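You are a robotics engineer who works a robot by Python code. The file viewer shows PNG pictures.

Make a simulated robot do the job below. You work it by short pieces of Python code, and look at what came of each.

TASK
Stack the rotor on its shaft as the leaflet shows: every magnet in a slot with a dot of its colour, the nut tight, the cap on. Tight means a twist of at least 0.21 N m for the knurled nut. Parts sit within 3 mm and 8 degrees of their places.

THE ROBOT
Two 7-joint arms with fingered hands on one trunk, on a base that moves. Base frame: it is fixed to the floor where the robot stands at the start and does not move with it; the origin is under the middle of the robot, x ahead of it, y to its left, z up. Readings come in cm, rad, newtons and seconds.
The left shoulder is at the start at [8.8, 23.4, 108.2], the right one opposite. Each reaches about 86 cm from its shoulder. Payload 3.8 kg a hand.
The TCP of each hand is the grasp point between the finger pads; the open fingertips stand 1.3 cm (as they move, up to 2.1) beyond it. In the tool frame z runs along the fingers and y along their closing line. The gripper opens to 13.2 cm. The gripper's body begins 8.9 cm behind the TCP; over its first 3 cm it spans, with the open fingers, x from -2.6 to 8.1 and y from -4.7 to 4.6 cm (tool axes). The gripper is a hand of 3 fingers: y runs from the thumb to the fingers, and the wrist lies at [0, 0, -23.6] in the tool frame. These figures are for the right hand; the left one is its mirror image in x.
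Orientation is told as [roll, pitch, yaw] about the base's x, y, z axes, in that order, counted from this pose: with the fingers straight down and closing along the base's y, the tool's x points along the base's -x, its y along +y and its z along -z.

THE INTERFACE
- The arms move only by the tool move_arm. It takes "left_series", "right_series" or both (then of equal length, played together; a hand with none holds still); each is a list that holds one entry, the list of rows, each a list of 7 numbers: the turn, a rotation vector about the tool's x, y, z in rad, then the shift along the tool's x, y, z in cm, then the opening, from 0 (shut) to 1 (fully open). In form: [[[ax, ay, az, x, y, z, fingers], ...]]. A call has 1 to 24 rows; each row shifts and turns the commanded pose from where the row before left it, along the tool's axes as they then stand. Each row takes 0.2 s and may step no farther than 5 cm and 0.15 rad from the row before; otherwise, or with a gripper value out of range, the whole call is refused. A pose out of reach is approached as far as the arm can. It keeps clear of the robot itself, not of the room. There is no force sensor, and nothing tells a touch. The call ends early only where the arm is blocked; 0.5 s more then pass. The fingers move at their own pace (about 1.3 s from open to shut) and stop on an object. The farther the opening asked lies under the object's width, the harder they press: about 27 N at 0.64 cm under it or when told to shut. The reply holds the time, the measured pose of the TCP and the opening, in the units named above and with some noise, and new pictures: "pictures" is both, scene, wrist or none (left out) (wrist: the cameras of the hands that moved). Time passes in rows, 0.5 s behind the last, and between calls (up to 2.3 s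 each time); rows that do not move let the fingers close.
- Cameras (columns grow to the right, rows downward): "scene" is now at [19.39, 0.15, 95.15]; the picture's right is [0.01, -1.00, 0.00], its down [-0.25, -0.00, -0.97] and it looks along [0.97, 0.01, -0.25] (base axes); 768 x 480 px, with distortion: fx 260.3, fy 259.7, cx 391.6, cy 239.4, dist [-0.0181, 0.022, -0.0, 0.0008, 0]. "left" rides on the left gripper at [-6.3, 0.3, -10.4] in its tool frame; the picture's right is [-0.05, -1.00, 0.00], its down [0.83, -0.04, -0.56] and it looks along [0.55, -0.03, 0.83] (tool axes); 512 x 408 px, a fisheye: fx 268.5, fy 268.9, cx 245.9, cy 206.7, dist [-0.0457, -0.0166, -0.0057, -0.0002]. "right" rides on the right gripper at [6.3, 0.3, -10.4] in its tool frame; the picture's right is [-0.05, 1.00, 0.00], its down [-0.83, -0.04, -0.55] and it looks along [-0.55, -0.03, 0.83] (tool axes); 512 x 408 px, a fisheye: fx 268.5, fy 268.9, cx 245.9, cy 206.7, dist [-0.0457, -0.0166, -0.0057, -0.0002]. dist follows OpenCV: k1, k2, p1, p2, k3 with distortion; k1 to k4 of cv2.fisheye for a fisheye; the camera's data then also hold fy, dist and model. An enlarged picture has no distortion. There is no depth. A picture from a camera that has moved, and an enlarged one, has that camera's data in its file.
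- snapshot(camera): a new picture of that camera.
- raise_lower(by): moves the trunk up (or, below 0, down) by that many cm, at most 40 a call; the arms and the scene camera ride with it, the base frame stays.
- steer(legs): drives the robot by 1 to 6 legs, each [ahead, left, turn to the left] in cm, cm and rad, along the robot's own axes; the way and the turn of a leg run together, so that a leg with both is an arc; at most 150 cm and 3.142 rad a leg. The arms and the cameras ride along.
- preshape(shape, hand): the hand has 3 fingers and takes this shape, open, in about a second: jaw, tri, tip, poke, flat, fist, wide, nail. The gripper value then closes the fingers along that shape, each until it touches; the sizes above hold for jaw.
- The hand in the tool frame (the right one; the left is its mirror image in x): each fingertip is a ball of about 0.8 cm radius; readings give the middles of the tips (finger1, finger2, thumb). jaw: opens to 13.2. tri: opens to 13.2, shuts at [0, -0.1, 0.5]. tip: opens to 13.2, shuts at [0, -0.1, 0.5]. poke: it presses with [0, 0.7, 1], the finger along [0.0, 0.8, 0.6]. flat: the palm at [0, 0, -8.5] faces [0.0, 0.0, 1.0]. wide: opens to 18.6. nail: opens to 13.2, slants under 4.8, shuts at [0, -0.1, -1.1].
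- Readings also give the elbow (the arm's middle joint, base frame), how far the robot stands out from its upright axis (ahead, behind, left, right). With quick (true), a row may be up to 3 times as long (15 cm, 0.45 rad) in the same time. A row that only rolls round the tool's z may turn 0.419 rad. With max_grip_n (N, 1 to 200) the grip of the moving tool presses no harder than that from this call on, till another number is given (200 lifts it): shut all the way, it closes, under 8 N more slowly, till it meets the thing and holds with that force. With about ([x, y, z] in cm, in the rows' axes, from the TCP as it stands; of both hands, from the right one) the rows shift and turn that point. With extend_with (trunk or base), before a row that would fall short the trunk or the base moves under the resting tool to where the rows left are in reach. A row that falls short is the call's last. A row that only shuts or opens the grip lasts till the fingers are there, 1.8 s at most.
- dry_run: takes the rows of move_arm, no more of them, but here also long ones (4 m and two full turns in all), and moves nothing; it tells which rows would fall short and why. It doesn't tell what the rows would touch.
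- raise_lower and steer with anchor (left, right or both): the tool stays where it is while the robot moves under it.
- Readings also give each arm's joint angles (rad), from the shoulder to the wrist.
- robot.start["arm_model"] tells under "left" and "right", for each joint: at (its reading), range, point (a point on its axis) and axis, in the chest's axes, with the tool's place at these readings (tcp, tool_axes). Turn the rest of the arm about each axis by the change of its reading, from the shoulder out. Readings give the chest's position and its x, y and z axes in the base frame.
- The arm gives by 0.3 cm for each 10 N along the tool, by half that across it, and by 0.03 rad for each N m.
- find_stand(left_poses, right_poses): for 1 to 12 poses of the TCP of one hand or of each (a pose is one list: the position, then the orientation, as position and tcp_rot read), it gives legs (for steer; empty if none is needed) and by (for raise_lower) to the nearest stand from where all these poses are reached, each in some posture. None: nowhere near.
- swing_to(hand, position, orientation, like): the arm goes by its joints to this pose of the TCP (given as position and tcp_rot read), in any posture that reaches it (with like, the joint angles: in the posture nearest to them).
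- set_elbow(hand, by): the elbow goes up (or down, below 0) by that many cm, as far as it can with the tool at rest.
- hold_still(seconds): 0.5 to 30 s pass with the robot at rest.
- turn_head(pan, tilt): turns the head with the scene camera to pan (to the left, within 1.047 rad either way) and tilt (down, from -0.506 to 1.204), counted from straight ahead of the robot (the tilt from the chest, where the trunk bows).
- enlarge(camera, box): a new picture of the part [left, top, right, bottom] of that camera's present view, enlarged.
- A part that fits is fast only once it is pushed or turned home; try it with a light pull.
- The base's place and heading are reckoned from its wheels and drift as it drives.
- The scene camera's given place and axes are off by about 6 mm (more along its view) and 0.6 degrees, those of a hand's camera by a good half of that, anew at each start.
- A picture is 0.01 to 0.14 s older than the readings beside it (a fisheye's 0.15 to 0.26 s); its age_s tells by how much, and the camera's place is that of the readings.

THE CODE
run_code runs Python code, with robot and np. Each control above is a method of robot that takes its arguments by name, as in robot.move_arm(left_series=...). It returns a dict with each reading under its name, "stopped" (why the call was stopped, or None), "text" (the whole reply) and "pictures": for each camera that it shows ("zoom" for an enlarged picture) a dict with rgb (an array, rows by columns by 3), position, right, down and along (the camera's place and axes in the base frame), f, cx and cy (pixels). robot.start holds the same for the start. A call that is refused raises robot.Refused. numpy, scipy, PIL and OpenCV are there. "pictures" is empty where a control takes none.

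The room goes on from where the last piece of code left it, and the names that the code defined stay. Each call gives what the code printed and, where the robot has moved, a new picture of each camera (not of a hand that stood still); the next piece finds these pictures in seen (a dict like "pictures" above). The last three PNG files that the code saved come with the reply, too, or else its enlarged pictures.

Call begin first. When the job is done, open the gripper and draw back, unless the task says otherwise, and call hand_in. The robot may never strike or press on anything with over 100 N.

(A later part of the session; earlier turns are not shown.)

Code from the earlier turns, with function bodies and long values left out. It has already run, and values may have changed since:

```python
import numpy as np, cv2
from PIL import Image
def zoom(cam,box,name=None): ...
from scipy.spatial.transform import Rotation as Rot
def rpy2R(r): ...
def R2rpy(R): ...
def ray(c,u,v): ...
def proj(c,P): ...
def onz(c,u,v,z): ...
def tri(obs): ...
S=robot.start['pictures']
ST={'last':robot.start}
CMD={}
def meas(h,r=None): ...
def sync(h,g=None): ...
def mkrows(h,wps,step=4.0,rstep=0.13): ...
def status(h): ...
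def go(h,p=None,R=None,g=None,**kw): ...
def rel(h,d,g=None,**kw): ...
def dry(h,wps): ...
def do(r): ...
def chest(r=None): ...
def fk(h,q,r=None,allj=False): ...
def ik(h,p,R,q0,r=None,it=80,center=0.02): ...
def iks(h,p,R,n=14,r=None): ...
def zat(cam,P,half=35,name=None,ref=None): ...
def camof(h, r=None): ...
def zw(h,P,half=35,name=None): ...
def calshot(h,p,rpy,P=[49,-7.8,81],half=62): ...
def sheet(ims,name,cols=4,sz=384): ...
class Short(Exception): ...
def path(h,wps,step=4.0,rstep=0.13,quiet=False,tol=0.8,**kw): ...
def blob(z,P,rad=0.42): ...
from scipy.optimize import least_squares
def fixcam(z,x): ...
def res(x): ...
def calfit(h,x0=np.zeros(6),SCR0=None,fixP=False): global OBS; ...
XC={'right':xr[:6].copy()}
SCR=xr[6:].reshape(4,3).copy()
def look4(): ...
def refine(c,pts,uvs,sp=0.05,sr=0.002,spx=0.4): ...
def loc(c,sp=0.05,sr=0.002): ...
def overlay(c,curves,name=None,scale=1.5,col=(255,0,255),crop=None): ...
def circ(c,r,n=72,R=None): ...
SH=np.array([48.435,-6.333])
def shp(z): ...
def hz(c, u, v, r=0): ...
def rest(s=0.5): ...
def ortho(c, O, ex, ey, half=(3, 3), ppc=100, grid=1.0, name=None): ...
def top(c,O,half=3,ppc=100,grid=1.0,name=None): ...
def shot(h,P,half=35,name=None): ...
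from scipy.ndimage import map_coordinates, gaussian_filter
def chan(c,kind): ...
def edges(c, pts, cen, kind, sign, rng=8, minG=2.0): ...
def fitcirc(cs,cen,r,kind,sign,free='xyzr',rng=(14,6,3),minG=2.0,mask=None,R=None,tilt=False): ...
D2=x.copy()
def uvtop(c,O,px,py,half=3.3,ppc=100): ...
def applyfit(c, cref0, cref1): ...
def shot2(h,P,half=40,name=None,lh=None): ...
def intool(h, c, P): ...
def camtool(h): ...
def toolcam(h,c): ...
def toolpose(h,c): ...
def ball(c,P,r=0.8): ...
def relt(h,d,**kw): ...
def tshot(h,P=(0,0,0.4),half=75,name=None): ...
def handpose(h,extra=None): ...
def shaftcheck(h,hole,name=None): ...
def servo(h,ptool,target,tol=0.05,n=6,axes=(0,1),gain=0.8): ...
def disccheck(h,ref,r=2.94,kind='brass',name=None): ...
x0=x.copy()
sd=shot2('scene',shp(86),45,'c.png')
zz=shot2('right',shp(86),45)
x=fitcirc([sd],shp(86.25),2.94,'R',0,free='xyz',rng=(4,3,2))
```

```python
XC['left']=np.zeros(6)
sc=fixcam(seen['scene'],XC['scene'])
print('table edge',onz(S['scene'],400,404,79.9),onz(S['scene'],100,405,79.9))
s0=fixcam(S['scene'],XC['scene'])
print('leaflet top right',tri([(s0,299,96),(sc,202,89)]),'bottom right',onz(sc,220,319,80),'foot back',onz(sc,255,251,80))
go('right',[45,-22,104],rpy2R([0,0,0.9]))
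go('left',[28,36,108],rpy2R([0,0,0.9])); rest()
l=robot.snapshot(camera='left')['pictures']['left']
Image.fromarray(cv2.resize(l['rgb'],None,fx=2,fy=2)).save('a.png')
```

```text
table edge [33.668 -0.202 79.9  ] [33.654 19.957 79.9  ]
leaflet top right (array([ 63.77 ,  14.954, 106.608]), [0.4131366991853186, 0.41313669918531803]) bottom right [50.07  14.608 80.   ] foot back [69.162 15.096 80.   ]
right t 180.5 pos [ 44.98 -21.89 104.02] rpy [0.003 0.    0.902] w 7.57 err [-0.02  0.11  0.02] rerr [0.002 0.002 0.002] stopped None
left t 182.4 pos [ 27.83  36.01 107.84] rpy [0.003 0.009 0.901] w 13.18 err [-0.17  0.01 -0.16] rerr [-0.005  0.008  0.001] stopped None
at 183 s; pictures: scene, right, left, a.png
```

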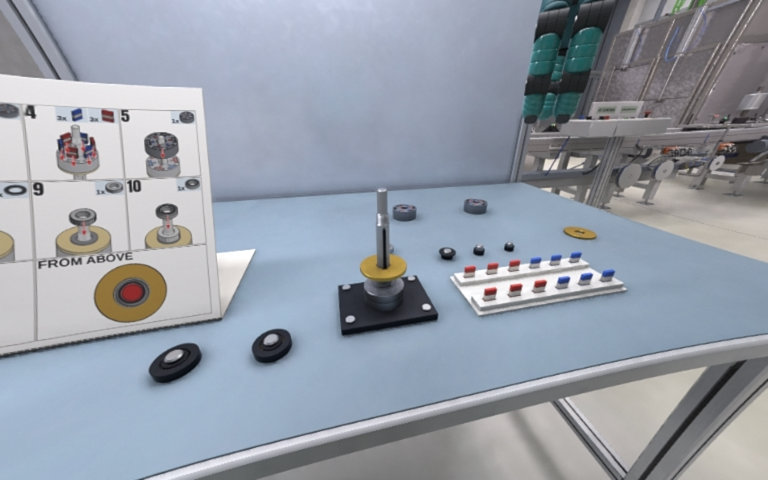

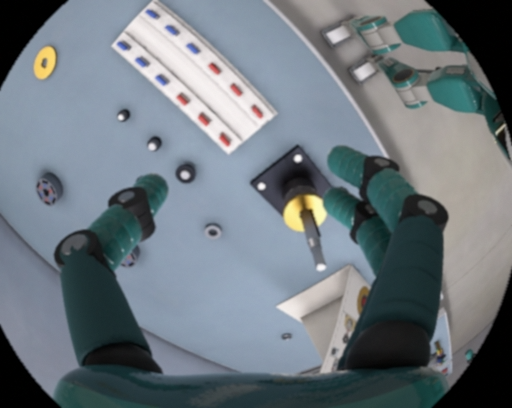

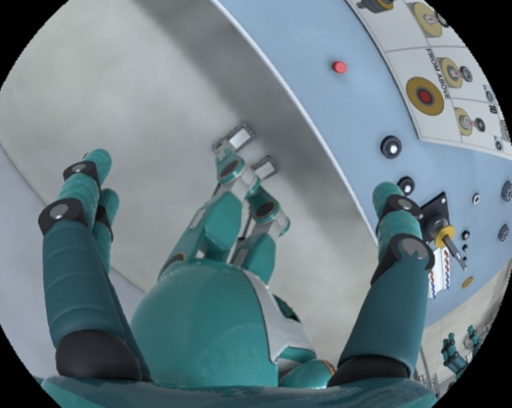

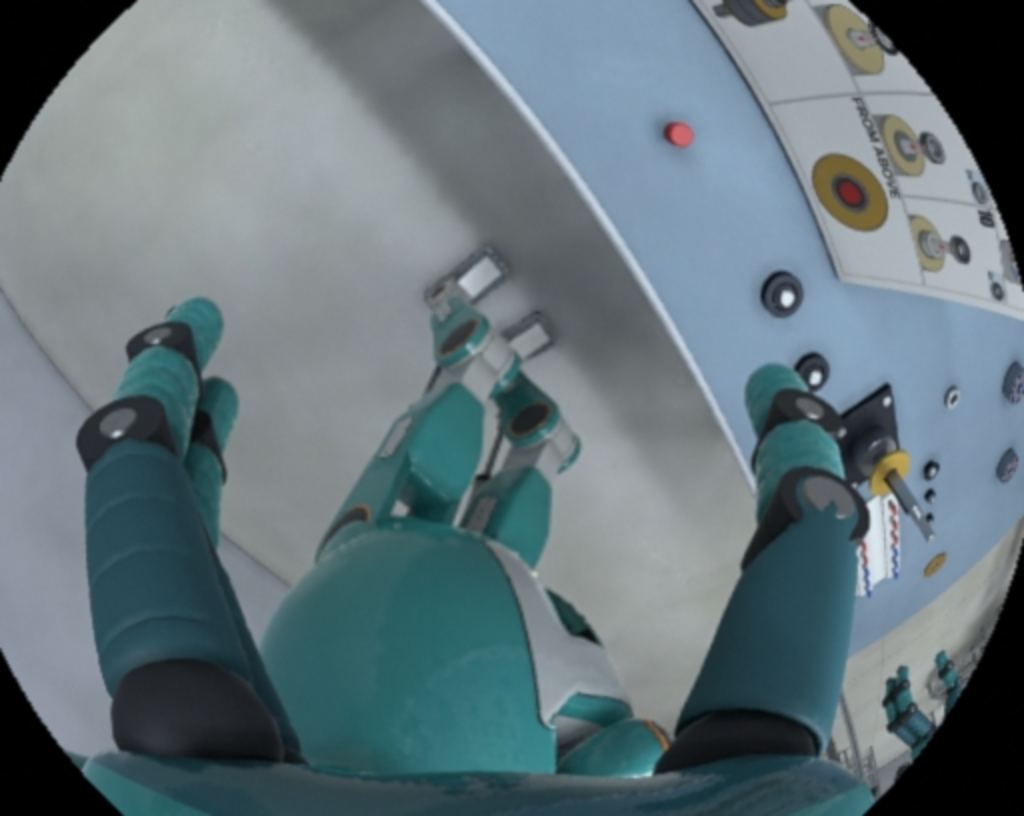

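```python
r=do(robot.steer(legs=[[17,0,0]])); print(r['text']); rest(); sync('left'); sync('right')
go('right',[74,-19,96],rpy2R([0,0,1.2])); rest()
k1=shot('right',[77.7,-17,82.2],50,'a.png')
```

```text
t: 184.9
left_position: [45.05, 35.92, 107.95]
left_tcp_rot: [0.006, 0.011, 0.895]
left_width: 13.18
left_shape: jaw
left_fingertips: [[-1.22, 7.45, 0.52], [1.2, 7.41, 0.49], [0.04, -7.51, 0.36]]
left_joint angles: [1.59, 2.047, -0.983, 2.325, -1.045, 1.63, 0.058]
left_elbow: [21.42, 53.59, 128.17]
right_position: [61.85, -22.19, 104.13]
right_tcp_rot: [0.003, 0.0, 0.896]
right_width: 7.57
right_shape: jaw
right_fingertips: [[1.22, 4.67, 0.52], [-1.16, 4.62, 0.53], [0.01, -4.71, 0.43]]
right_joint angles: [2.039, 1.297, -1.562, 1.88, -1.218, 1.487, 1.644]
right_elbow: [42.81, -45.22, 129.11]
trunk travel left (down, up): [-45.5, 2.6]
robot x, y, heading: [17.29, -0.13, -0.002]
stands out: [51.6, 28.0, 61.7, 52.5]
chest position: [17.5, 0.06, 115.97]
chest axes: [[0.9706, -0.0034, -0.2406], [0.0035, 1.0, 0.0], [0.2406, -0.0008, 0.9706]]
head pan, tilt: [-0.202, 0.449]
right t 186.7 pos [ 73.97 -19.1   95.99] rpy [0.002 0.001 1.202] w 7.57 err [-0.03 -0.1  -0.01] rerr [-0.     0.002  0.002] stopped None
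at 187 s; pictures: scene, right, left, a.png
```

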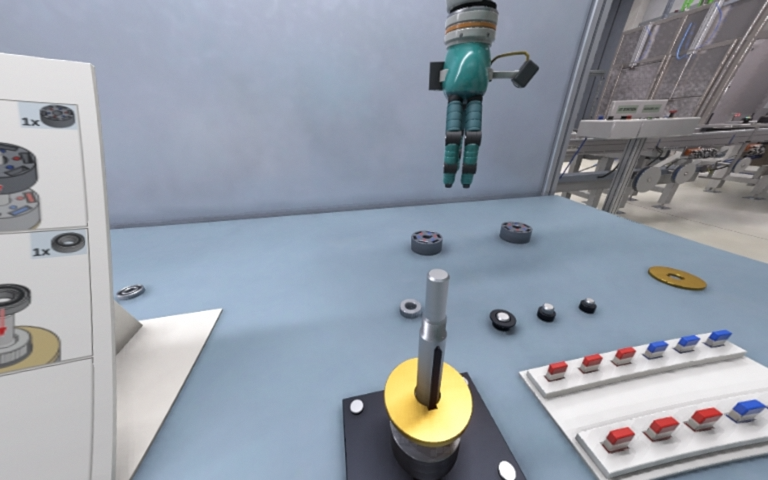

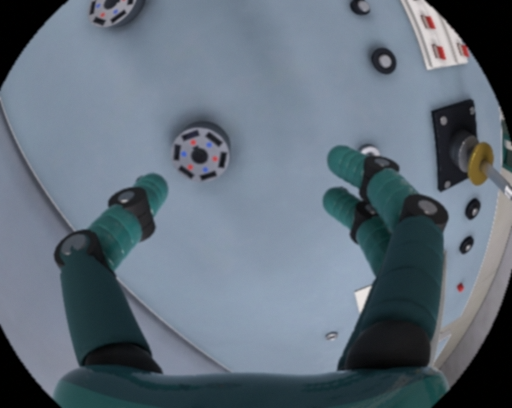

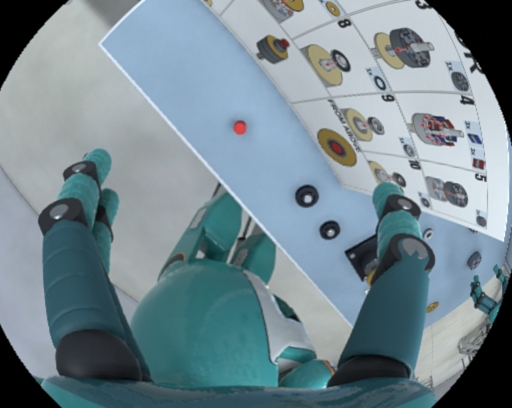

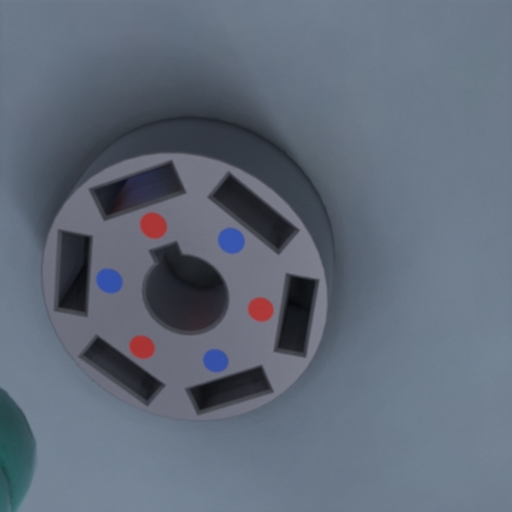

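```python
def dots(c,minA=30):
    a=c['rgb'].astype(float); out=[]
    for nm,m in [('r',(a[...,0]-np.maximum(a[...,1],a[...,2]))/(a.sum(2)/3+15)),('b',(a[...,2]-np.maximum(a[...,1],a[...,0]))/(a.sum(2)/3+15))]:
        m=gaussian_filter(m,0.8)
        n,lab,st,ce=cv2.connectedComponentsWithStats((m>0.36).astype(np.uint8))
        for i in range(1,n):
            if st[i,4]<minA: continue
            cs,_=cv2.findContours((lab==i).astype(np.uint8),cv2.RETR_EXTERNAL,cv2.CHAIN_APPROX_NONE)
            if len(cs[0])<6: continue
            e=cv2.fitEllipse(cs[0]); q=cv2.contourArea(cs[0])/(np.pi*e[1][0]*e[1][1]/4+1e-9)
            out.append((nm,ce[i],st[i,4],q))
    return out
go('right',[78,-16,88.5],rpy2R([0,0,1.9])); rest()
k2=shot('right',[78.5,-17.3,82.2],60,'b.png')
for k in [k1,k2]:
    print([(d[0],onz(k,*d[1],82.2)[:2].round(2).tolist(),d[2],round(d[3],2)) for d in dots(k)])
go('right',[77,-20,93]); go('right',[75,-36,92],rpy2R([0,0,1.2])); rest()
k3=shot('right',[78.5,-36.3,82.2],50)
print([(d[0],onz(k3,*d[1],82.2)[:2].round(2).tolist(),d[2],round(d[3],2)) for d in dots(k3)])
top(k2,[78.5,-17.3,82.2],3.6,90,1,'b.png');top(k3,[78.7,-36.5,82.2],3.6,90,1,'c.png');
```

```text
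right t 188.8 pos [ 77.94 -16.01  88.53] rpy [0.005 0.    1.898] w 7.57 err [-0.06 -0.01  0.03] rerr [-0.002  0.005 -0.002] stopped None
[('r', [79.87, -18.83], np.int32(556), 1.0), ('r', [78.73, -16.34], np.int32(491), 1.0), ('r', [81.47, -16.6], np.int32(468), 1.0), ('b', [79.68, -19.76], np.int32(190), 0.51), ('b', [78.58, -17.92], np.int32(554), 1.0), ('b', [81.32, -18.18], np.int32(535), 1.0), ('b', [80.18, -15.68], np.int32(471), 1.0)]
[('r', [79.7, -18.94], np.int32(957), 1.0), ('r', [81.3, -16.7], np.int32(774), 1.0), ('r', [78.56, -16.44], np.int32(684), 1.0), ('b', [81.15, -18.28], np.int32(947), 1.0), ('b', [78.41, -18.02], np.int32(860), 1.0), ('b', [80.0, -15.78], np.int32(685), 1.0)]
right t 190.1 pos [ 76.76 -19.93  92.89] rpy [0.001 0.003 1.897] w 7.57 err [-0.24  0.07 -0.11] rerr [-0.003 -0.    -0.003] stopped None
right t 191.7 pos [ 74.74 -35.94  92.1 ] rpy [ 0.    -0.003  1.198] w 7.57 err [-0.26  0.06  0.1 ] rerr [ 0.003 -0.001 -0.002] stopped None
[('r', [80.53, -38.23], np.int32(789), 1.0), ('r', [79.13, -35.87], np.int32(697), 1.0), ('r', [81.88, -35.83], np.int32(643), 1.0), ('b', [79.15, -37.45], np.int32(793), 1.0), ('b', [82.24, -38.22], np.int32(1035), 0.92), ('b', [81.9, -37.42], np.int32(728), 1.0), ('b', [80.49, -35.06], np.int32(649), 1.0)]
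at 192 s; pictures: scene, right, b.png, c.png
```

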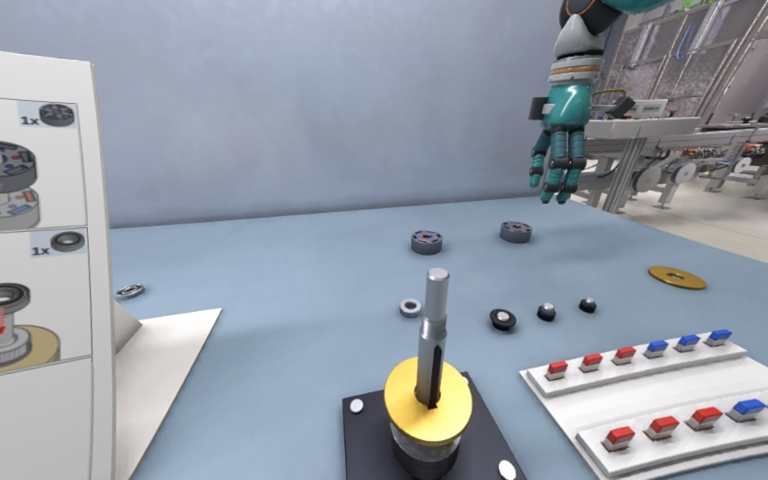

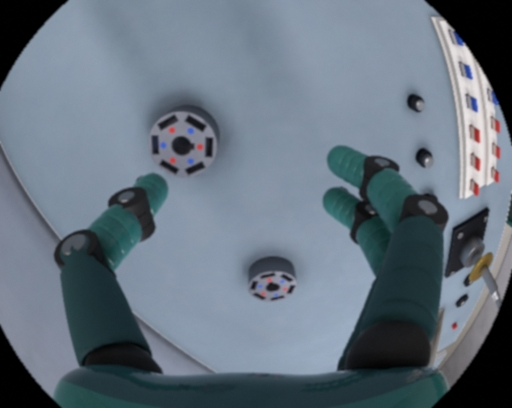

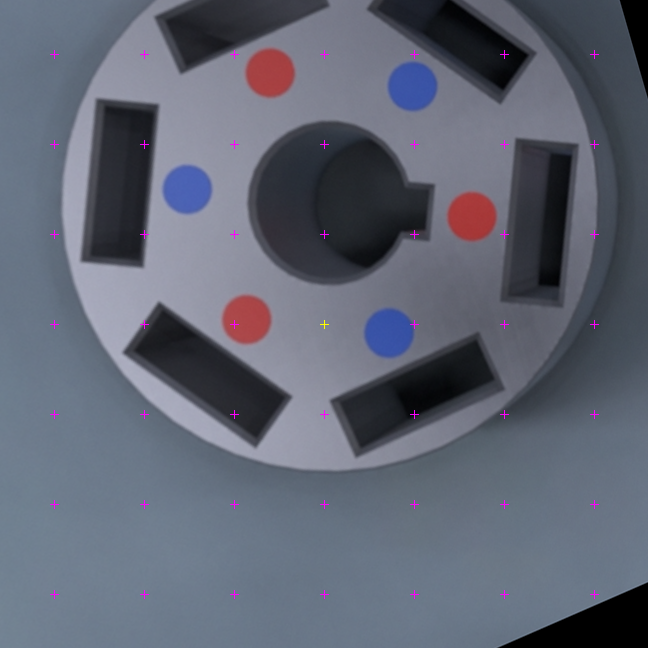

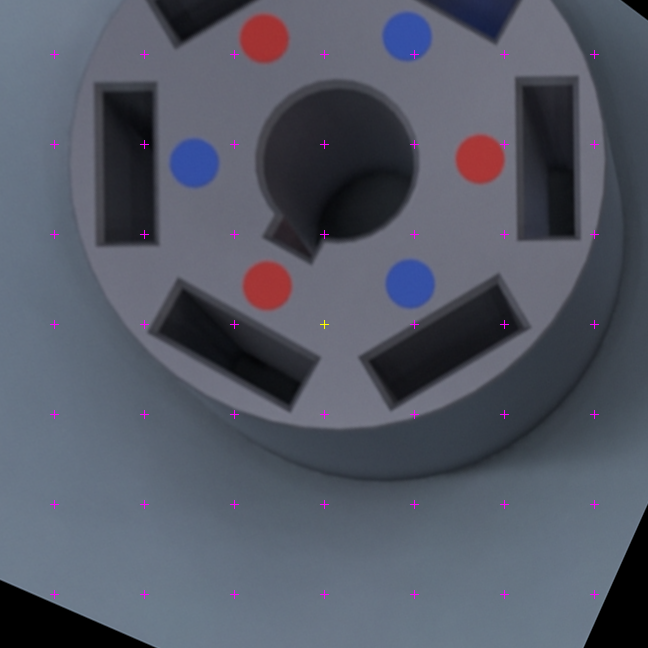

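```python
RD=1.59
def dotpts(x,zs=1):
    # x: cx,cy,cz,angle,tiltx,tilty ; zs=-1 in the tool frame (z down)
    a=x[3]+zs*np.arange(6)*np.pi/3
    return np.array(x[:3])+(np.stack([np.cos(a),np.sin(a),0*a],1)*RD)@Rot.from_rotvec([x[4],x[5],0]).as_matrix().T
def corefit(c,x0,free=(0,1,2,3),zs=1,gate=0.7,prior=None):
    x=np.array(list(x0)+[0]*(6-len(x0)),float); D=[d for d in dots(c) if abs(d[3]-1)<0.04]
    P=dotpts(x,zs); uv=proj(c,P); sc_=np.linalg.norm(uv-np.roll(uv,3,0),axis=1).mean()/(2*RD)
    M=[]
    for j in range(6):
        cand=[d for d in D if d[0]=='rb'[j%2] and np.linalg.norm(d[1]-uv[j])<gate*sc_]
        if cand:
            d=min(cand,key=lambda d:np.linalg.norm(d[1]-uv[j]))
            e=proj(c,circ(P[j],0.275,24)).astype(np.float32); A=cv2.contourArea(e)
            if 0.8<d[2]/A<1.25: M.append((j,d[1]))
    free=list(free)
    def res(y):
        xx=x.copy();xx[free]=y; uv=proj(c,dotpts(xx,zs)); return np.concatenate([uv[j]-q for j,q in M])
    s=least_squares(res,x[free]); x[free]=s.x
    print('core',x,'deg',round(np.degrees(x[3]),1),'n',[j for j,q in M],'rms',round(float(np.sqrt((s.fun**2).mean())),2)); return x
Rg=rpy2R([0,0,1.79]); pg=np.array([79.87,-17.33,81.9])
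go('right',[77,-20,93],Rg)
go('right',pg+[0,0,4],Rg,0.6); rest()
z=tshot('right',[0,0,3.6],70); x=corefit(z,[0,0,3.65,np.radians(18)],zs=-1)
relt('right',[x[0],x[1]-0.05,0],quiet=True)
rel('right',[0,0,-4],step=1.5); rest()
z=tshot('right',[0,0,-0.3],80,'a.png'); x=corefit(z,[0,0,-0.35,np.radians(18)],zs=-1)
```

```text
right t 193.7 pos [ 76.98 -19.97  93.09] rpy [0.002 0.    1.79 ] w 7.57 err [-0.02  0.03  0.09] rerr [-0.     0.002  0.   ] stopped None
right t 194.8 pos [ 79.92 -17.48  85.93] rpy [ 0.004 -0.001  1.788] w 7.8 err [ 0.05 -0.15  0.03] rerr [ 0.     0.004 -0.002] stopped None
core [-0.159  0.135  3.667  0.314  0.     0.   ] deg 18.0 n [0, 1, 2, 3, 4, 5] rms 0.02
right t 196.8 pos [ 79.88 -17.36  81.91] rpy [ 0.002 -0.001  1.79 ] w 7.8 err [ 0.127 -0.167  0.01 ] rerr [0.001 0.002 0.   ] stopped None
core [-0.103  0.003 -0.528  0.314  0.     0.   ] deg 18.0 n [0, 1, 2, 3, 4, 5] rms 0.07
at 197 s; pictures: scene, right, a.png
```

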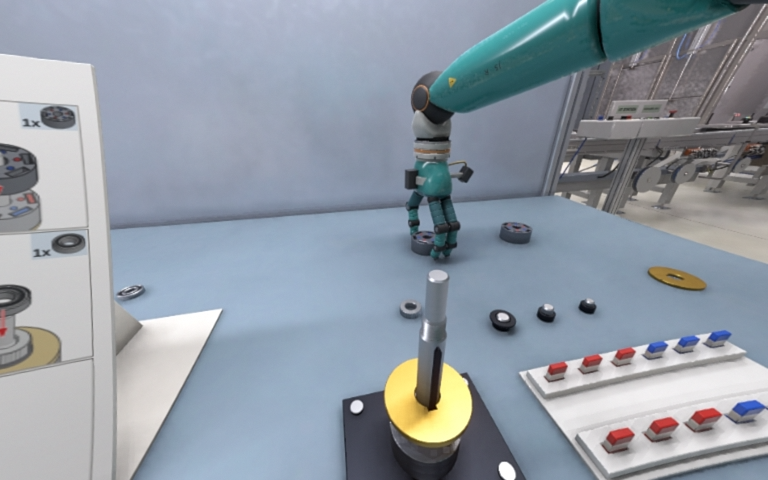

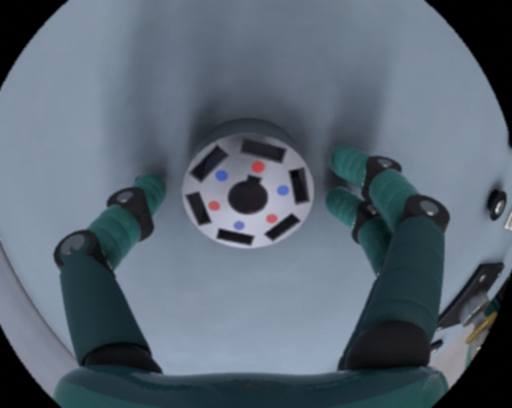

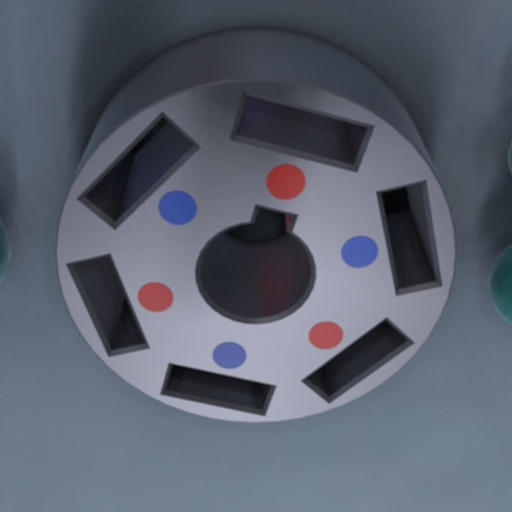

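```python
relt('right',[-0.08,0,-0.05],quiet=True); rest()
go('right',g=0.36,max_grip_n=20); rest(1.0); print(ST['last']['right_width'],ST['last']['right_fingertips'])
z=tshot('right',[0,0,-0.3],80); x=corefit(z,x,free=range(6),zs=-1)
rel('right',[0,0,3],step=0.8); rest()
z=tshot('right',[0,0,-0.3],80,'a.png'); x=corefit(z,x,free=range(6),zs=-1); print(ST['last']['right_width'],ST['last']['right_fingertips'])
```

```text
right t 199.2 pos [ 79.85 -17.2   81.73] rpy [ 0.002 -0.001  1.788] w 5.19 err [ 0.115 -0.085 -0.22 ] rerr [ 0.001  0.002 -0.002] stopped None
5.16 [[1.22, 3.43, 0.47], [-1.22, 3.34, 0.52], [0.0, -3.42, 0.51]]
core [ 0.144  0.046 -0.562  0.317 -0.001 -0.001] deg 18.1 n [0, 1, 2, 3, 4, 5] rms 0.07
right t 201.4 pos [ 79.86 -17.14  84.92] rpy [ 0.002 -0.001  1.788] w 5.16 err [ 0.125 -0.025 -0.03 ] rerr [ 0.001  0.002 -0.002] stopped None
core [ 0.167  0.056 -0.549  0.317  0.002 -0.011] deg 18.2 n [0, 1, 2, 3, 4, 5] rms 0.09
5.16 [[1.22, 3.43, 0.47], [-1.22, 3.34, 0.52], [0.0, -3.42, 0.51]]
at 202 s; pictures: scene, right, a.png
```

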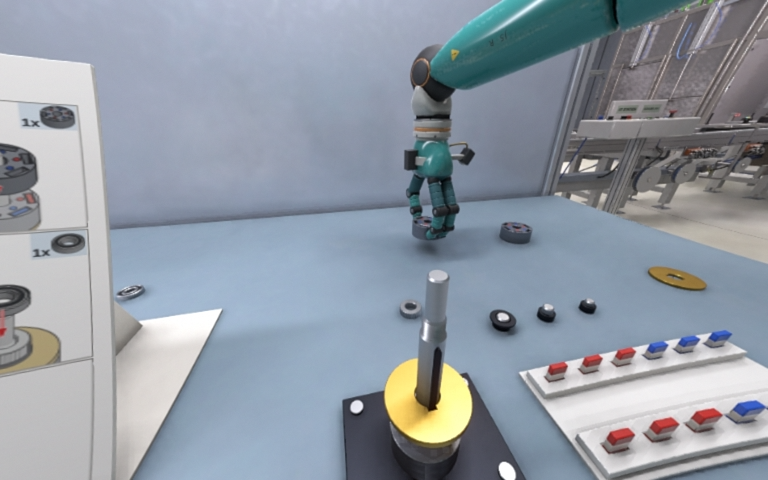

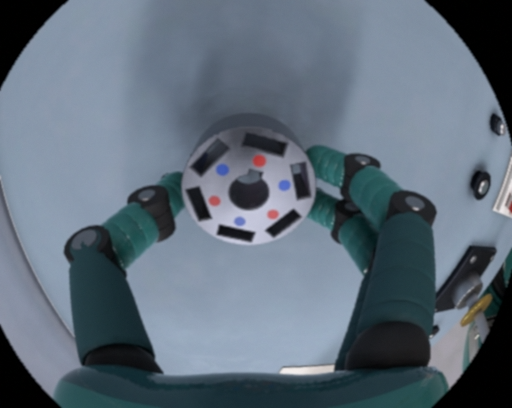

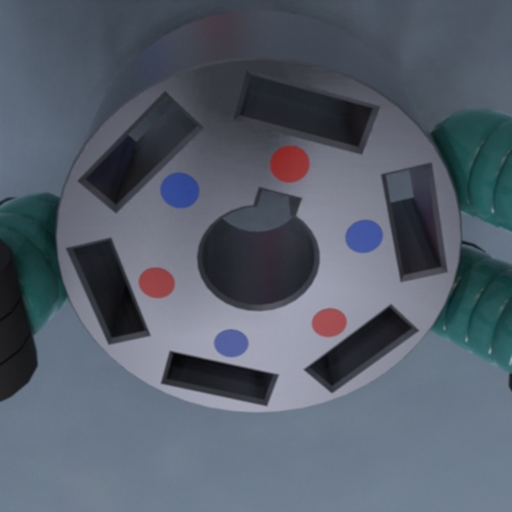

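```python
HC=x.copy()
path('right',[([76,-19,92],None,None),([65,-20,101],rpy2R([0,0,1.0]),None)],step=2.5)
r=do(robot.steer(legs=[[-17,0,0]])); rest(); sync('left'); sync('right'); print(ST['last']['robot x, y, heading'],meas('right')[0])
def reloc(h='right',poses=None):
    # take pictures of the screws, fit a planar shift+turn of the world, update stored places
    global SCR,SH,KEY
    obs=[]
    for pz in poses:
        if pz is not None: go(h,pz[0],rpy2R(pz[1]),step=3,quiet=True); rest()
        a=fixcam(zw(h,SCR.mean(0),75),XC[h])
        # coarse search
        best=None
        for dx in np.arange(-1.5,1.6,0.75):
            for dy in np.arange(-1.5,1.6,0.75):
                if best and len(best)>=3: break
                o=[(j,blob(a,SCR[j]+[dx,dy,0])) for j in range(4)]; o=[q for q in o if q[1] is not None]
                if best is None or len(o)>len(best): best=o
        obs.append((a,best))
    c0=SCR.mean(0)
    def T(x,P): return (np.array(P)-c0)@Rot.from_rotvec([0,0,x[2]]).as_matrix().T+c0+[x[0],x[1],0]
    def res(x): return np.concatenate([proj(a,T(x,SCR[j]))[0]-uv for a,o in obs for j,uv in o])
    s=least_squares(res,np.zeros(3)); x=s.x; print('reloc',x,[len(o) for a,o in obs],np.sqrt((s.fun**2).mean()))
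    SH=T(x,shp(0))[:2]; KEY+=x[2]
    for k in PL: PL[k]=T(x,PL[k])
    SCR=T(x,SCR); return x
KEY=np.radians(181.0)
PL={'mag0':np.array([45.29,-19.78,82.65]),'mag1':np.array([45.36,-23.6,82.65]),'disc2':D2[:3].copy()}
reloc('right',[None,([48.4,-10,101],[0,0,1.0]),([46,-7,101],[0,0,0.33])]); print(SH,np.degrees(KEY))
```

```text
right t 204.5 pos [ 64.94 -20.19 101.11] rpy [-0.002 -0.004  0.996] w 5.1 err [-0.06 -0.19  0.11] rerr [ 0.002 -0.004 -0.004] stopped None
[-0.12, 0.07, -0.009] [ 47.99 -20.22 101.02]
reloc [-0.047 -0.188 -0.003] [0, 3, 2] 0.6255535960443114
[48.388 -6.521] 180.83840048208629
at 211 s; pictures: scene, right, left, 431_zoom.png, 434_zoom.png, 437_zoom.png
```

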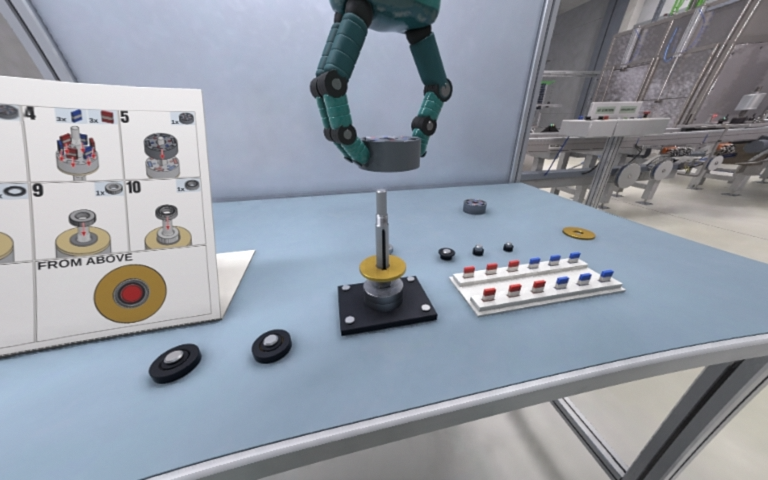

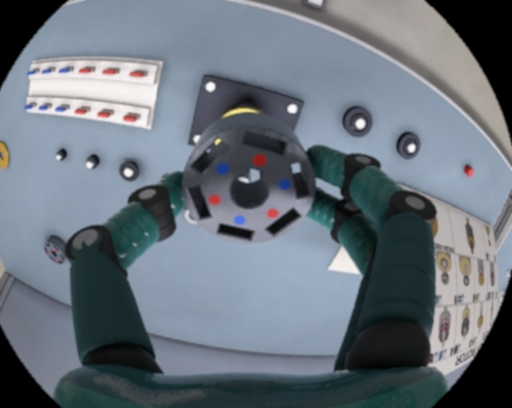

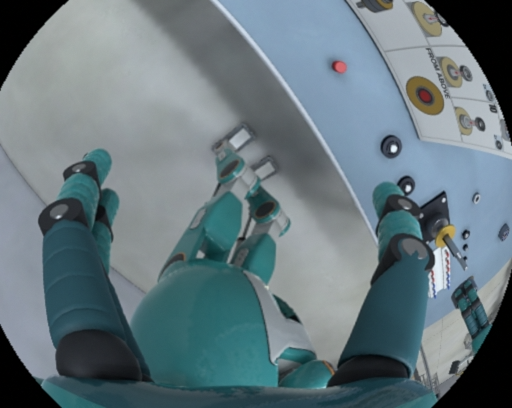

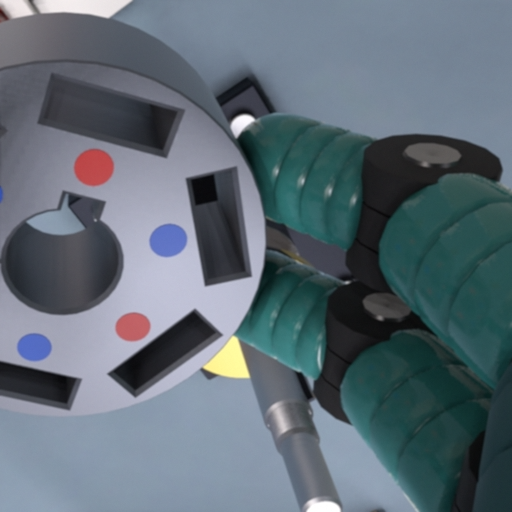

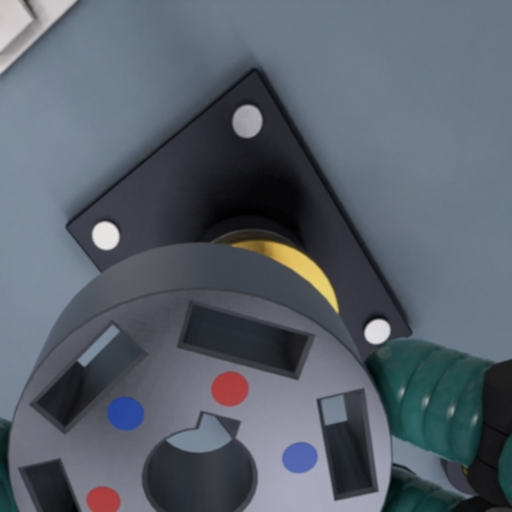

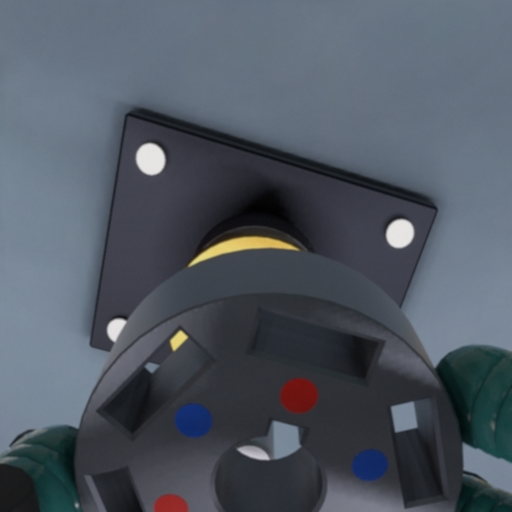

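```python
z=tshot('right',[0,0,-0.3],80); HC=corefit(z,HC,free=range(6),zs=-1)
def corealign(HC):
    # tool rotation that makes the core level with its keyway at the key
    Rc=Rot.from_rotvec([HC[4],HC[5],0]).as_matrix()
    ex=Rc@[np.cos(HC[3]),np.sin(HC[3]),0]; ez=Rc@[0,0,1.]
    Tt=np.array([ex,np.cross(ez,ex),ez]).T
    wx=np.array([np.cos(KEY),np.sin(KEY),0]); wz=np.array([0,0,-1.])
    Tw=np.array([wx,np.cross(wz,wx),wz]).T
    return Tw@Tt.T, HC[:3]+ez*2.4
Rp,bot=corealign(HC); print(R2rpy(Rp),bot)
go('right',shp(98.5)-Rp@bot,Rp,step=2); go('right',shp(96.5)-Rp@bot,Rp,step=1); rest()
p,R=servo('right',bot,shp(0),tol=0.07)
sd=zat('scene',shp(96),45,'b.png')
```

```text
core [ 0.193  0.059 -0.501  0.321  0.001 -0.005] deg 18.4 n [0, 1, 2, 3, 4, 5] rms 0.03
[0.001 0.005 0.336] [0.181 0.056 1.899]
right t 211.7 pos [ 48.54  -6.47 100.24] rpy [0.001 0.005 0.332] w 5.1 err [-0.047  0.044 -0.158] rerr [-0.     0.    -0.004] stopped None
right t 212.6 pos [48.52 -6.5  98.41] rpy [0.    0.003 0.332] w 5.1 err [-0.067  0.014  0.012] rerr [-0.001 -0.002 -0.004] stopped None
handpose [48.678 -6.451 98.373] [0.001 0.    0.335] rms 0.15545411239735188 reading [48.52 -6.51 98.38]
   err [-0.099 -0.064 -0.   ]
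handpose [48.61  -6.44  98.356] [0.001 0.002 0.334] rms 0.20476431780225987 reading [48.53 -6.55 98.37]
   err [-0.028 -0.075 -0.   ]
handpose [48.611 -6.531 98.333] [-0.     0.002  0.334] rms 0.18829382946541331 reading [48.5  -6.63 98.21]
   err [-0.029  0.018 -0.   ]
at 215 s; pictures: scene, right, b.png
```

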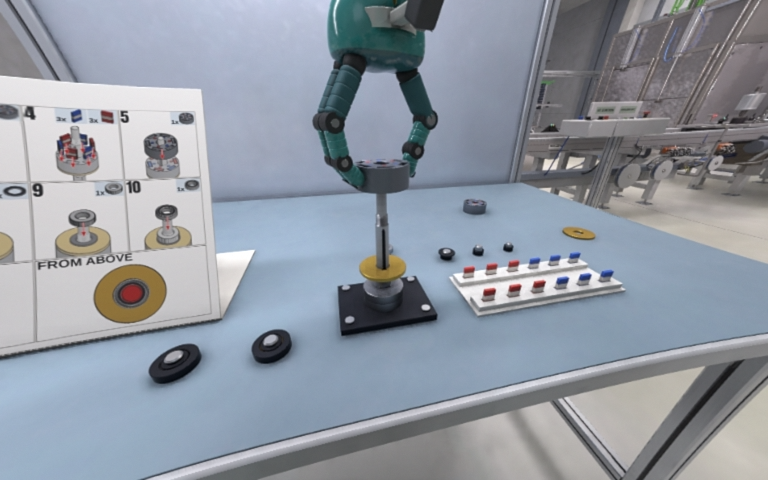

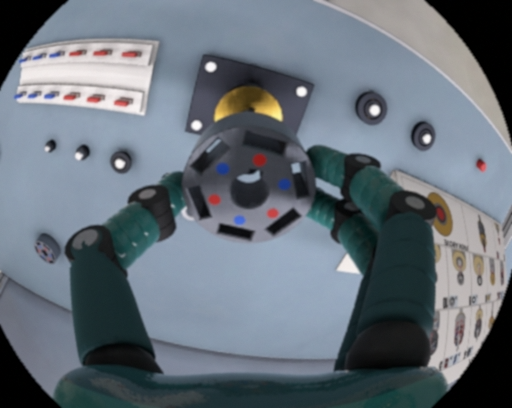

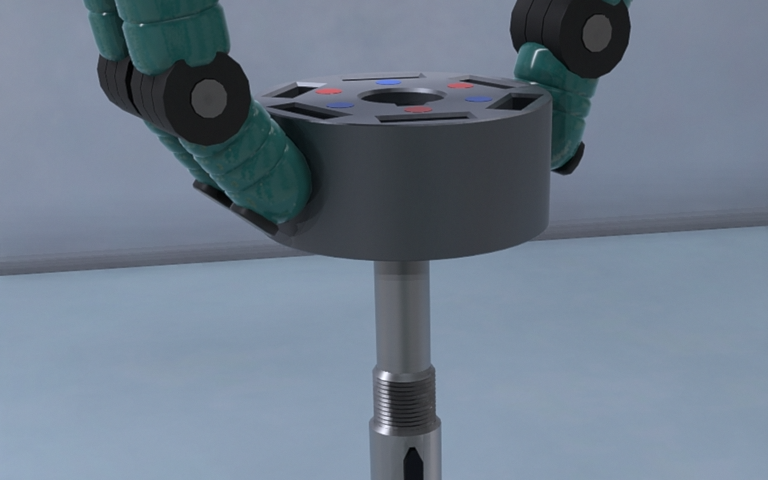

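```python
c=fixcam(sd,XC['scene']); print('core height',hz(c,410,125,2.97)[2]-hz(c,410,261,2.97)[2])
def stepdown(h,n,dz,check,ptool=None,tol=0.07):
    for i in range(n):
        rel(h,[0,0,-dz],quiet=True); rest()
        print(meas(h)[0],meas(h)[0]-CMD[h]['p'])
        if not check(): print('shift!'); return False
        if ptool is not None: servo(h,ptool,shp(0),tol=tol,n=2)
    return True
def chk():
    global x
    z=tshot('right',[0,0,-0.3],80,'a.png'); x=corefit(z,x,free=range(6),zs=-1)
    return abs(x[2]-HC[2])<0.15 and np.abs(x[4:]-HC[4:]).max()<0.06
x=HC.copy()
ok=stepdown('right',3,1.3,chk,bot,0.06)
sd=zat('scene',shp(93),45,'b.png')
```

```text
core height 2.4839019828085185
[48.27 -6.53 96.99] [-0.215  0.095 -0.108]
core [ 0.192  0.059 -0.492  0.322  0.002 -0.004] deg 18.4 n [0, 1, 2, 3, 4, 5] rms 0.05
handpose [48.6   -6.526 96.986] [0.001 0.002 0.335] rms 0.17824850562627007 reading [48.27 -6.53 96.99]
   err [-0.018  0.012 -0.   ]
[48.28 -6.58 95.61] [-0.205  0.045 -0.188]
core [ 0.191  0.059 -0.491  0.322  0.003 -0.004] deg 18.4 n [0, 1, 2, 3, 4, 5] rms 0.04
handpose [48.513 -6.532 95.676] [0.    0.003 0.334] rms 0.21027097185486823 reading [48.28 -6.58 95.61]
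   err [ 0.07  0.02 -0.  ]
handpose [48.541 -6.53  95.668] [-0.     0.004  0.334] rms 0.17825424661538386 reading [48.31 -6.53 95.61]
   err [ 0.043  0.018 -0.   ]
[48.37 -6.55 94.4 ] [-0.172  0.059 -0.098]
core [ 0.19   0.06  -0.488  0.322  0.003 -0.005] deg 18.5 n [0, 1, 2, 3, 4, 5] rms 0.05
handpose [48.627 -6.489 94.361] [ 0.001 -0.001  0.335] rms 0.18632837783133946 reading [48.37 -6.55 94.4 ]
   err [-0.049 -0.028 -0.   ]
at 219 s; pictures: scene, right, a.png, b.png
```

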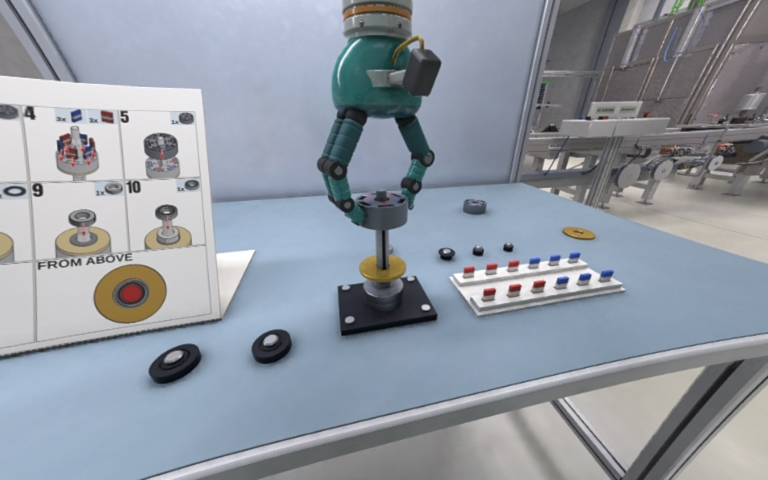

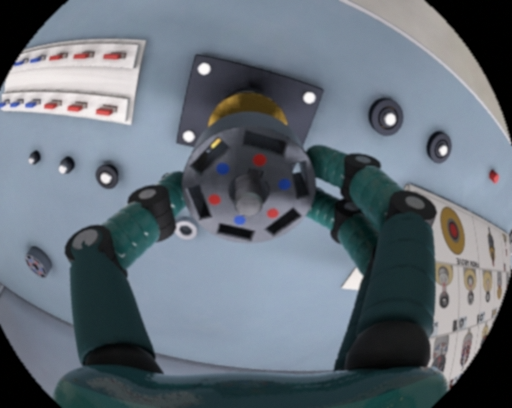

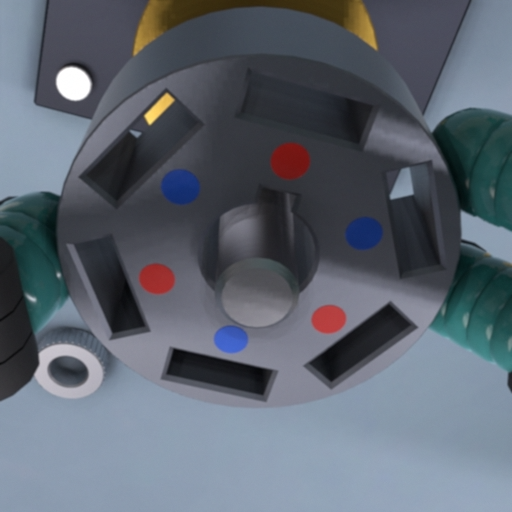

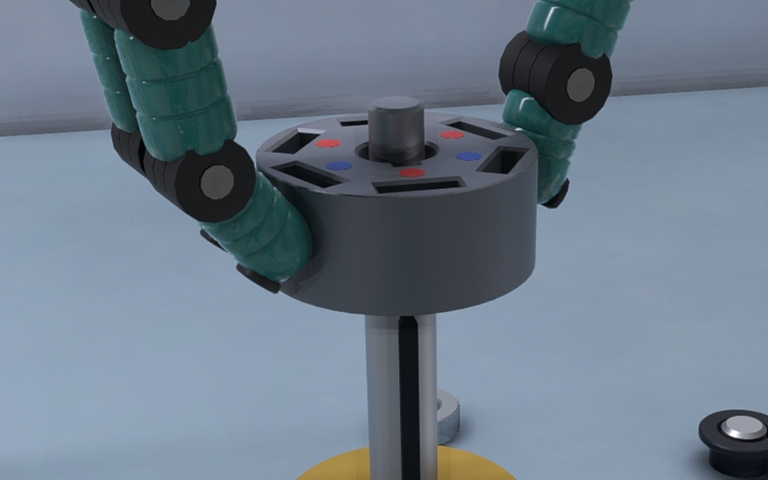

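```python
ok=stepdown('right',5,0.4,chk,bot,0.06)
if ok: ok=stepdown('right',4,0.9,chk,bot,0.09)
sd=zat('scene',shp(89),45,'b.png')
```

```text
[48.31 -6.4  93.99] [-0.232  0.209 -0.108]
core [ 0.193  0.06  -0.492  0.322  0.004 -0.005] deg 18.5 n [0, 1, 2, 4, 5] rms 0.07
handpose [48.563 -6.423 94.019] [-0.001  0.003  0.334] rms 0.18623449587557586 reading [48.31 -6.4  93.99]
   err [ 0.018 -0.088 -0.   ]
handpose [48.571 -6.553 93.991] [0.    0.002 0.334] rms 0.15023549429205613 reading [48.38 -6.52 93.95]
   err [ 0.011  0.04  -0.   ]
[48.49 -6.5  93.67] [-0.066  0.18  -0.028]
core [ 0.194  0.06  -0.488  0.322  0.003 -0.009] deg 18.4 n [0, 1, 2, 4, 5] rms 0.07
handpose [48.548 -6.52  93.598] [-0.002 -0.002  0.334] rms 0.102153772788997 reading [48.49 -6.5  93.67]
   err [ 0.025  0.009 -0.   ]
[48.47 -6.54 93.25] [-0.086  0.14  -0.048]
core [ 0.189  0.059 -0.482  0.322  0.003 -0.008] deg 18.5 n [0, 1, 2, 4, 5] rms 0.08
handpose [48.629 -6.528 93.178] [0.    0.002 0.334] rms 0.18849052031791655 reading [48.47 -6.54 93.25]
   err [-0.048  0.014 -0.   ]
[48.36 -6.51 92.82] [-0.196  0.17  -0.078]
core [ 0.196  0.058 -0.487  0.322  0.003 -0.006] deg 18.4 n [0, 1, 2, 4, 5] rms 0.05
handpose [48.555 -6.417 92.835] [0.    0.001 0.334] rms 0.17097645681521317 reading [48.36 -6.51 92.82]
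   err [ 0.024 -0.097 -0.   ]
handpose [48.601 -6.52  92.815] [0.001 0.001 0.334] rms 0.20176593378693058 reading [48.4  -6.59 92.82]
   err [-0.02   0.005 -0.   ]
[48.54 -6.57 92.38] [-0.036  0.187 -0.118]
core [ 0.193  0.06  -0.483  0.322  0.003 -0.007] deg 18.5 n [0, 1, 2, 4, 5] rms 0.07
handpose [48.636 -6.54  92.451] [ 0.001 -0.001  0.334] rms 0.20892172363198772 reading [48.54 -6.57 92.38]
   err [-0.058  0.023 -0.   ]
[48.58 -6.61 91.61] [0.004 0.147 0.012]
core [ 0.196  0.06  -0.482  0.322  0.003 -0.009] deg 18.5 n [0, 1, 2, 4, 5] rms 0.06
handpose [48.645 -6.57  91.549] [-0.     0.     0.334] rms 0.16067700881969288 reading [48.58 -6.61 91.61]
   err [-0.068  0.056 -0.   ]
[48.47 -6.74 90.58] [-0.106  0.017 -0.118]
core [ 0.197  0.06  -0.479  0.322  0.002 -0.01 ] deg 18.5 n [0, 1, 2, 4, 5] rms 0.08
handpose [48.605 -6.628 90.628] [ 0.    -0.     0.334] rms 0.1882851612052118 reading [48.47 -6.74 90.58]
   err [-0.028  0.113 -0.   ]
handpose [48.567 -6.497 90.636] [-0.     0.     0.334] rms 0.21160624960984506 reading [48.32 -6.56 90.59]
   err [ 0.011 -0.017 -0.   ]
[48.5  -6.37 89.67] [-0.053  0.297 -0.128]
core [ 0.198  0.059 -0.479  0.322  0.003 -0.008] deg 18.5 n [0, 1, 2, 5] rms 0.09
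handpose [48.608 -6.471 89.684] [-0.002  0.001  0.334] rms 0.18591726987997162 reading [48.5  -6.37 89.67]
   err [-0.03  -0.038 -0.   ]
[48.43 -6.46 88.9 ] [-0.123  0.207  0.002]
core [ 0.2    0.059 -0.479  0.322  0.003 -0.009] deg 18.5 n [0, 1, 2, 5] rms 0.11
handpose [48.613 -6.477 88.86 ] [-0.     0.002  0.334] rms 0.23048152170015276 reading [48.43 -6.46 88.9 ]
   err [-0.033 -0.036 -0.   ]
at 232 s; pictures: scene, right, a.png, b.png
```

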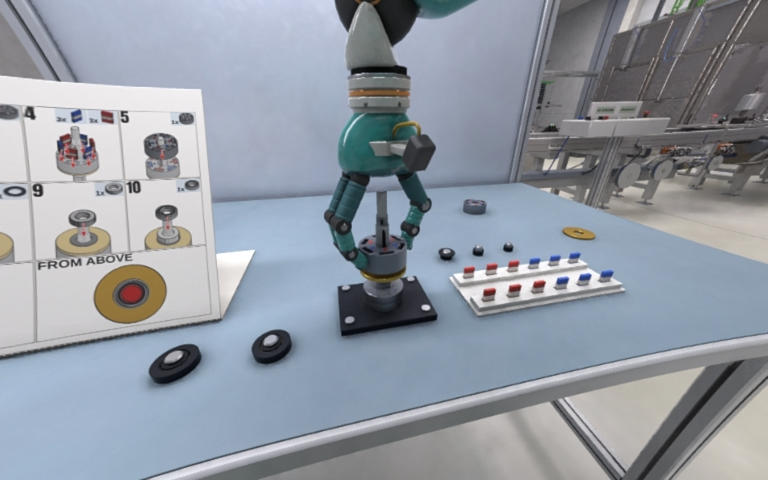

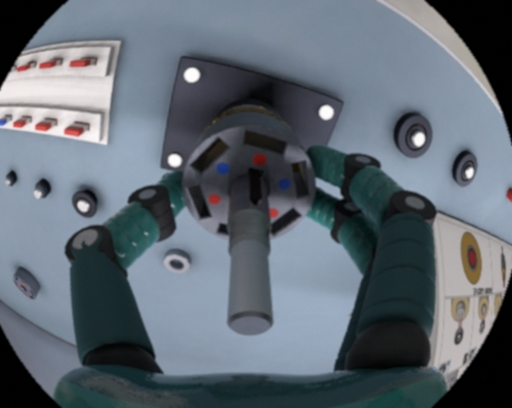

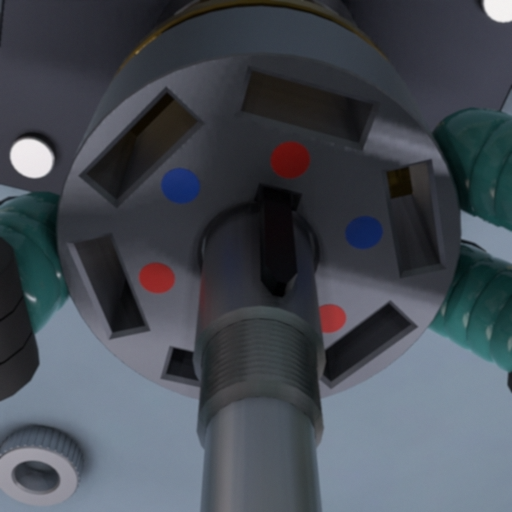

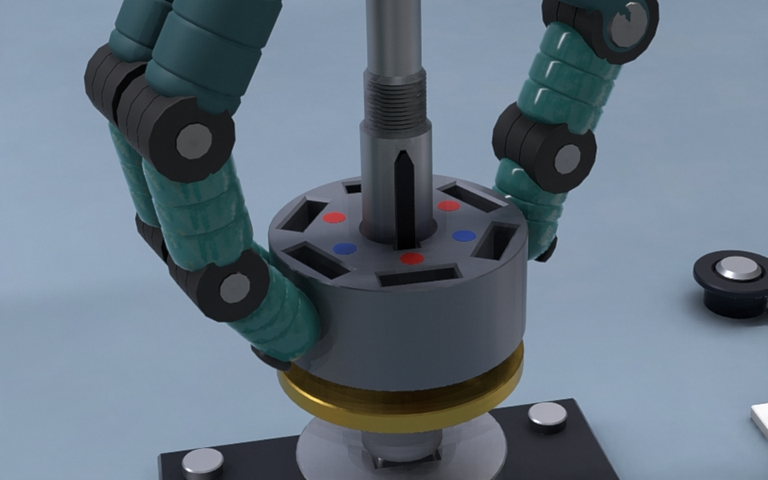

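```python
rel('right',[0,0,-0.55],step=0.3); rest(); chk()
go('right',g=0.58); rest(1.0)
rel('right',[0,0,12],step=3); rest()
zz=shot2('right',shp(88.8),40,'a.png')
C1=corefit(zz,[SH[0],SH[1],88.8,KEY],free=(0,1,2,3))
sd=shot2('scene',shp(88),45,'b.png')
corefit(sd,[SH[0],SH[1],88.8,KEY],free=(0,1,3));
```

```text
right t 232.7 pos [48.43 -6.56 88.21] rpy [0.003 0.002 0.333] w 5.1 err [-0.123  0.107 -0.138] rerr [ 0.002 -0.002 -0.003] stopped None
core [ 0.206  0.061 -0.475  0.322  0.002 -0.019] deg 18.5 n [0, 1, 2, 5] rms 0.11
right t 234.4 pos [48.45 -6.55 88.17] rpy [0.003 0.002 0.333] w 7.57 err [-0.103  0.117 -0.178] rerr [ 0.002 -0.002 -0.003] stopped None
right t 236.7 pos [ 48.39  -6.58 100.34] rpy [0.002 0.003 0.332] w 7.57 err [-0.163  0.087 -0.008] rerr [ 0.001 -0.002 -0.004] stopped None
right fit [ 0.002  0.023 -0.087 -0.    -0.    -0.001] 0.23863783752314982
core [48.498 -6.523 88.371  3.151  0.     0.   ] deg 180.6 n [0, 1, 2, 5] rms 0.08
scene fit [ 0.015 -0.013 -0.123 -0.     0.001 -0.001] 0.05767157516083247
core [48.359 -6.554 88.8    3.151  0.     0.   ] deg 180.5 n [0, 1, 2, 4, 5] rms 0.62
at 237 s; pictures: scene, right, a.png, b.png
```

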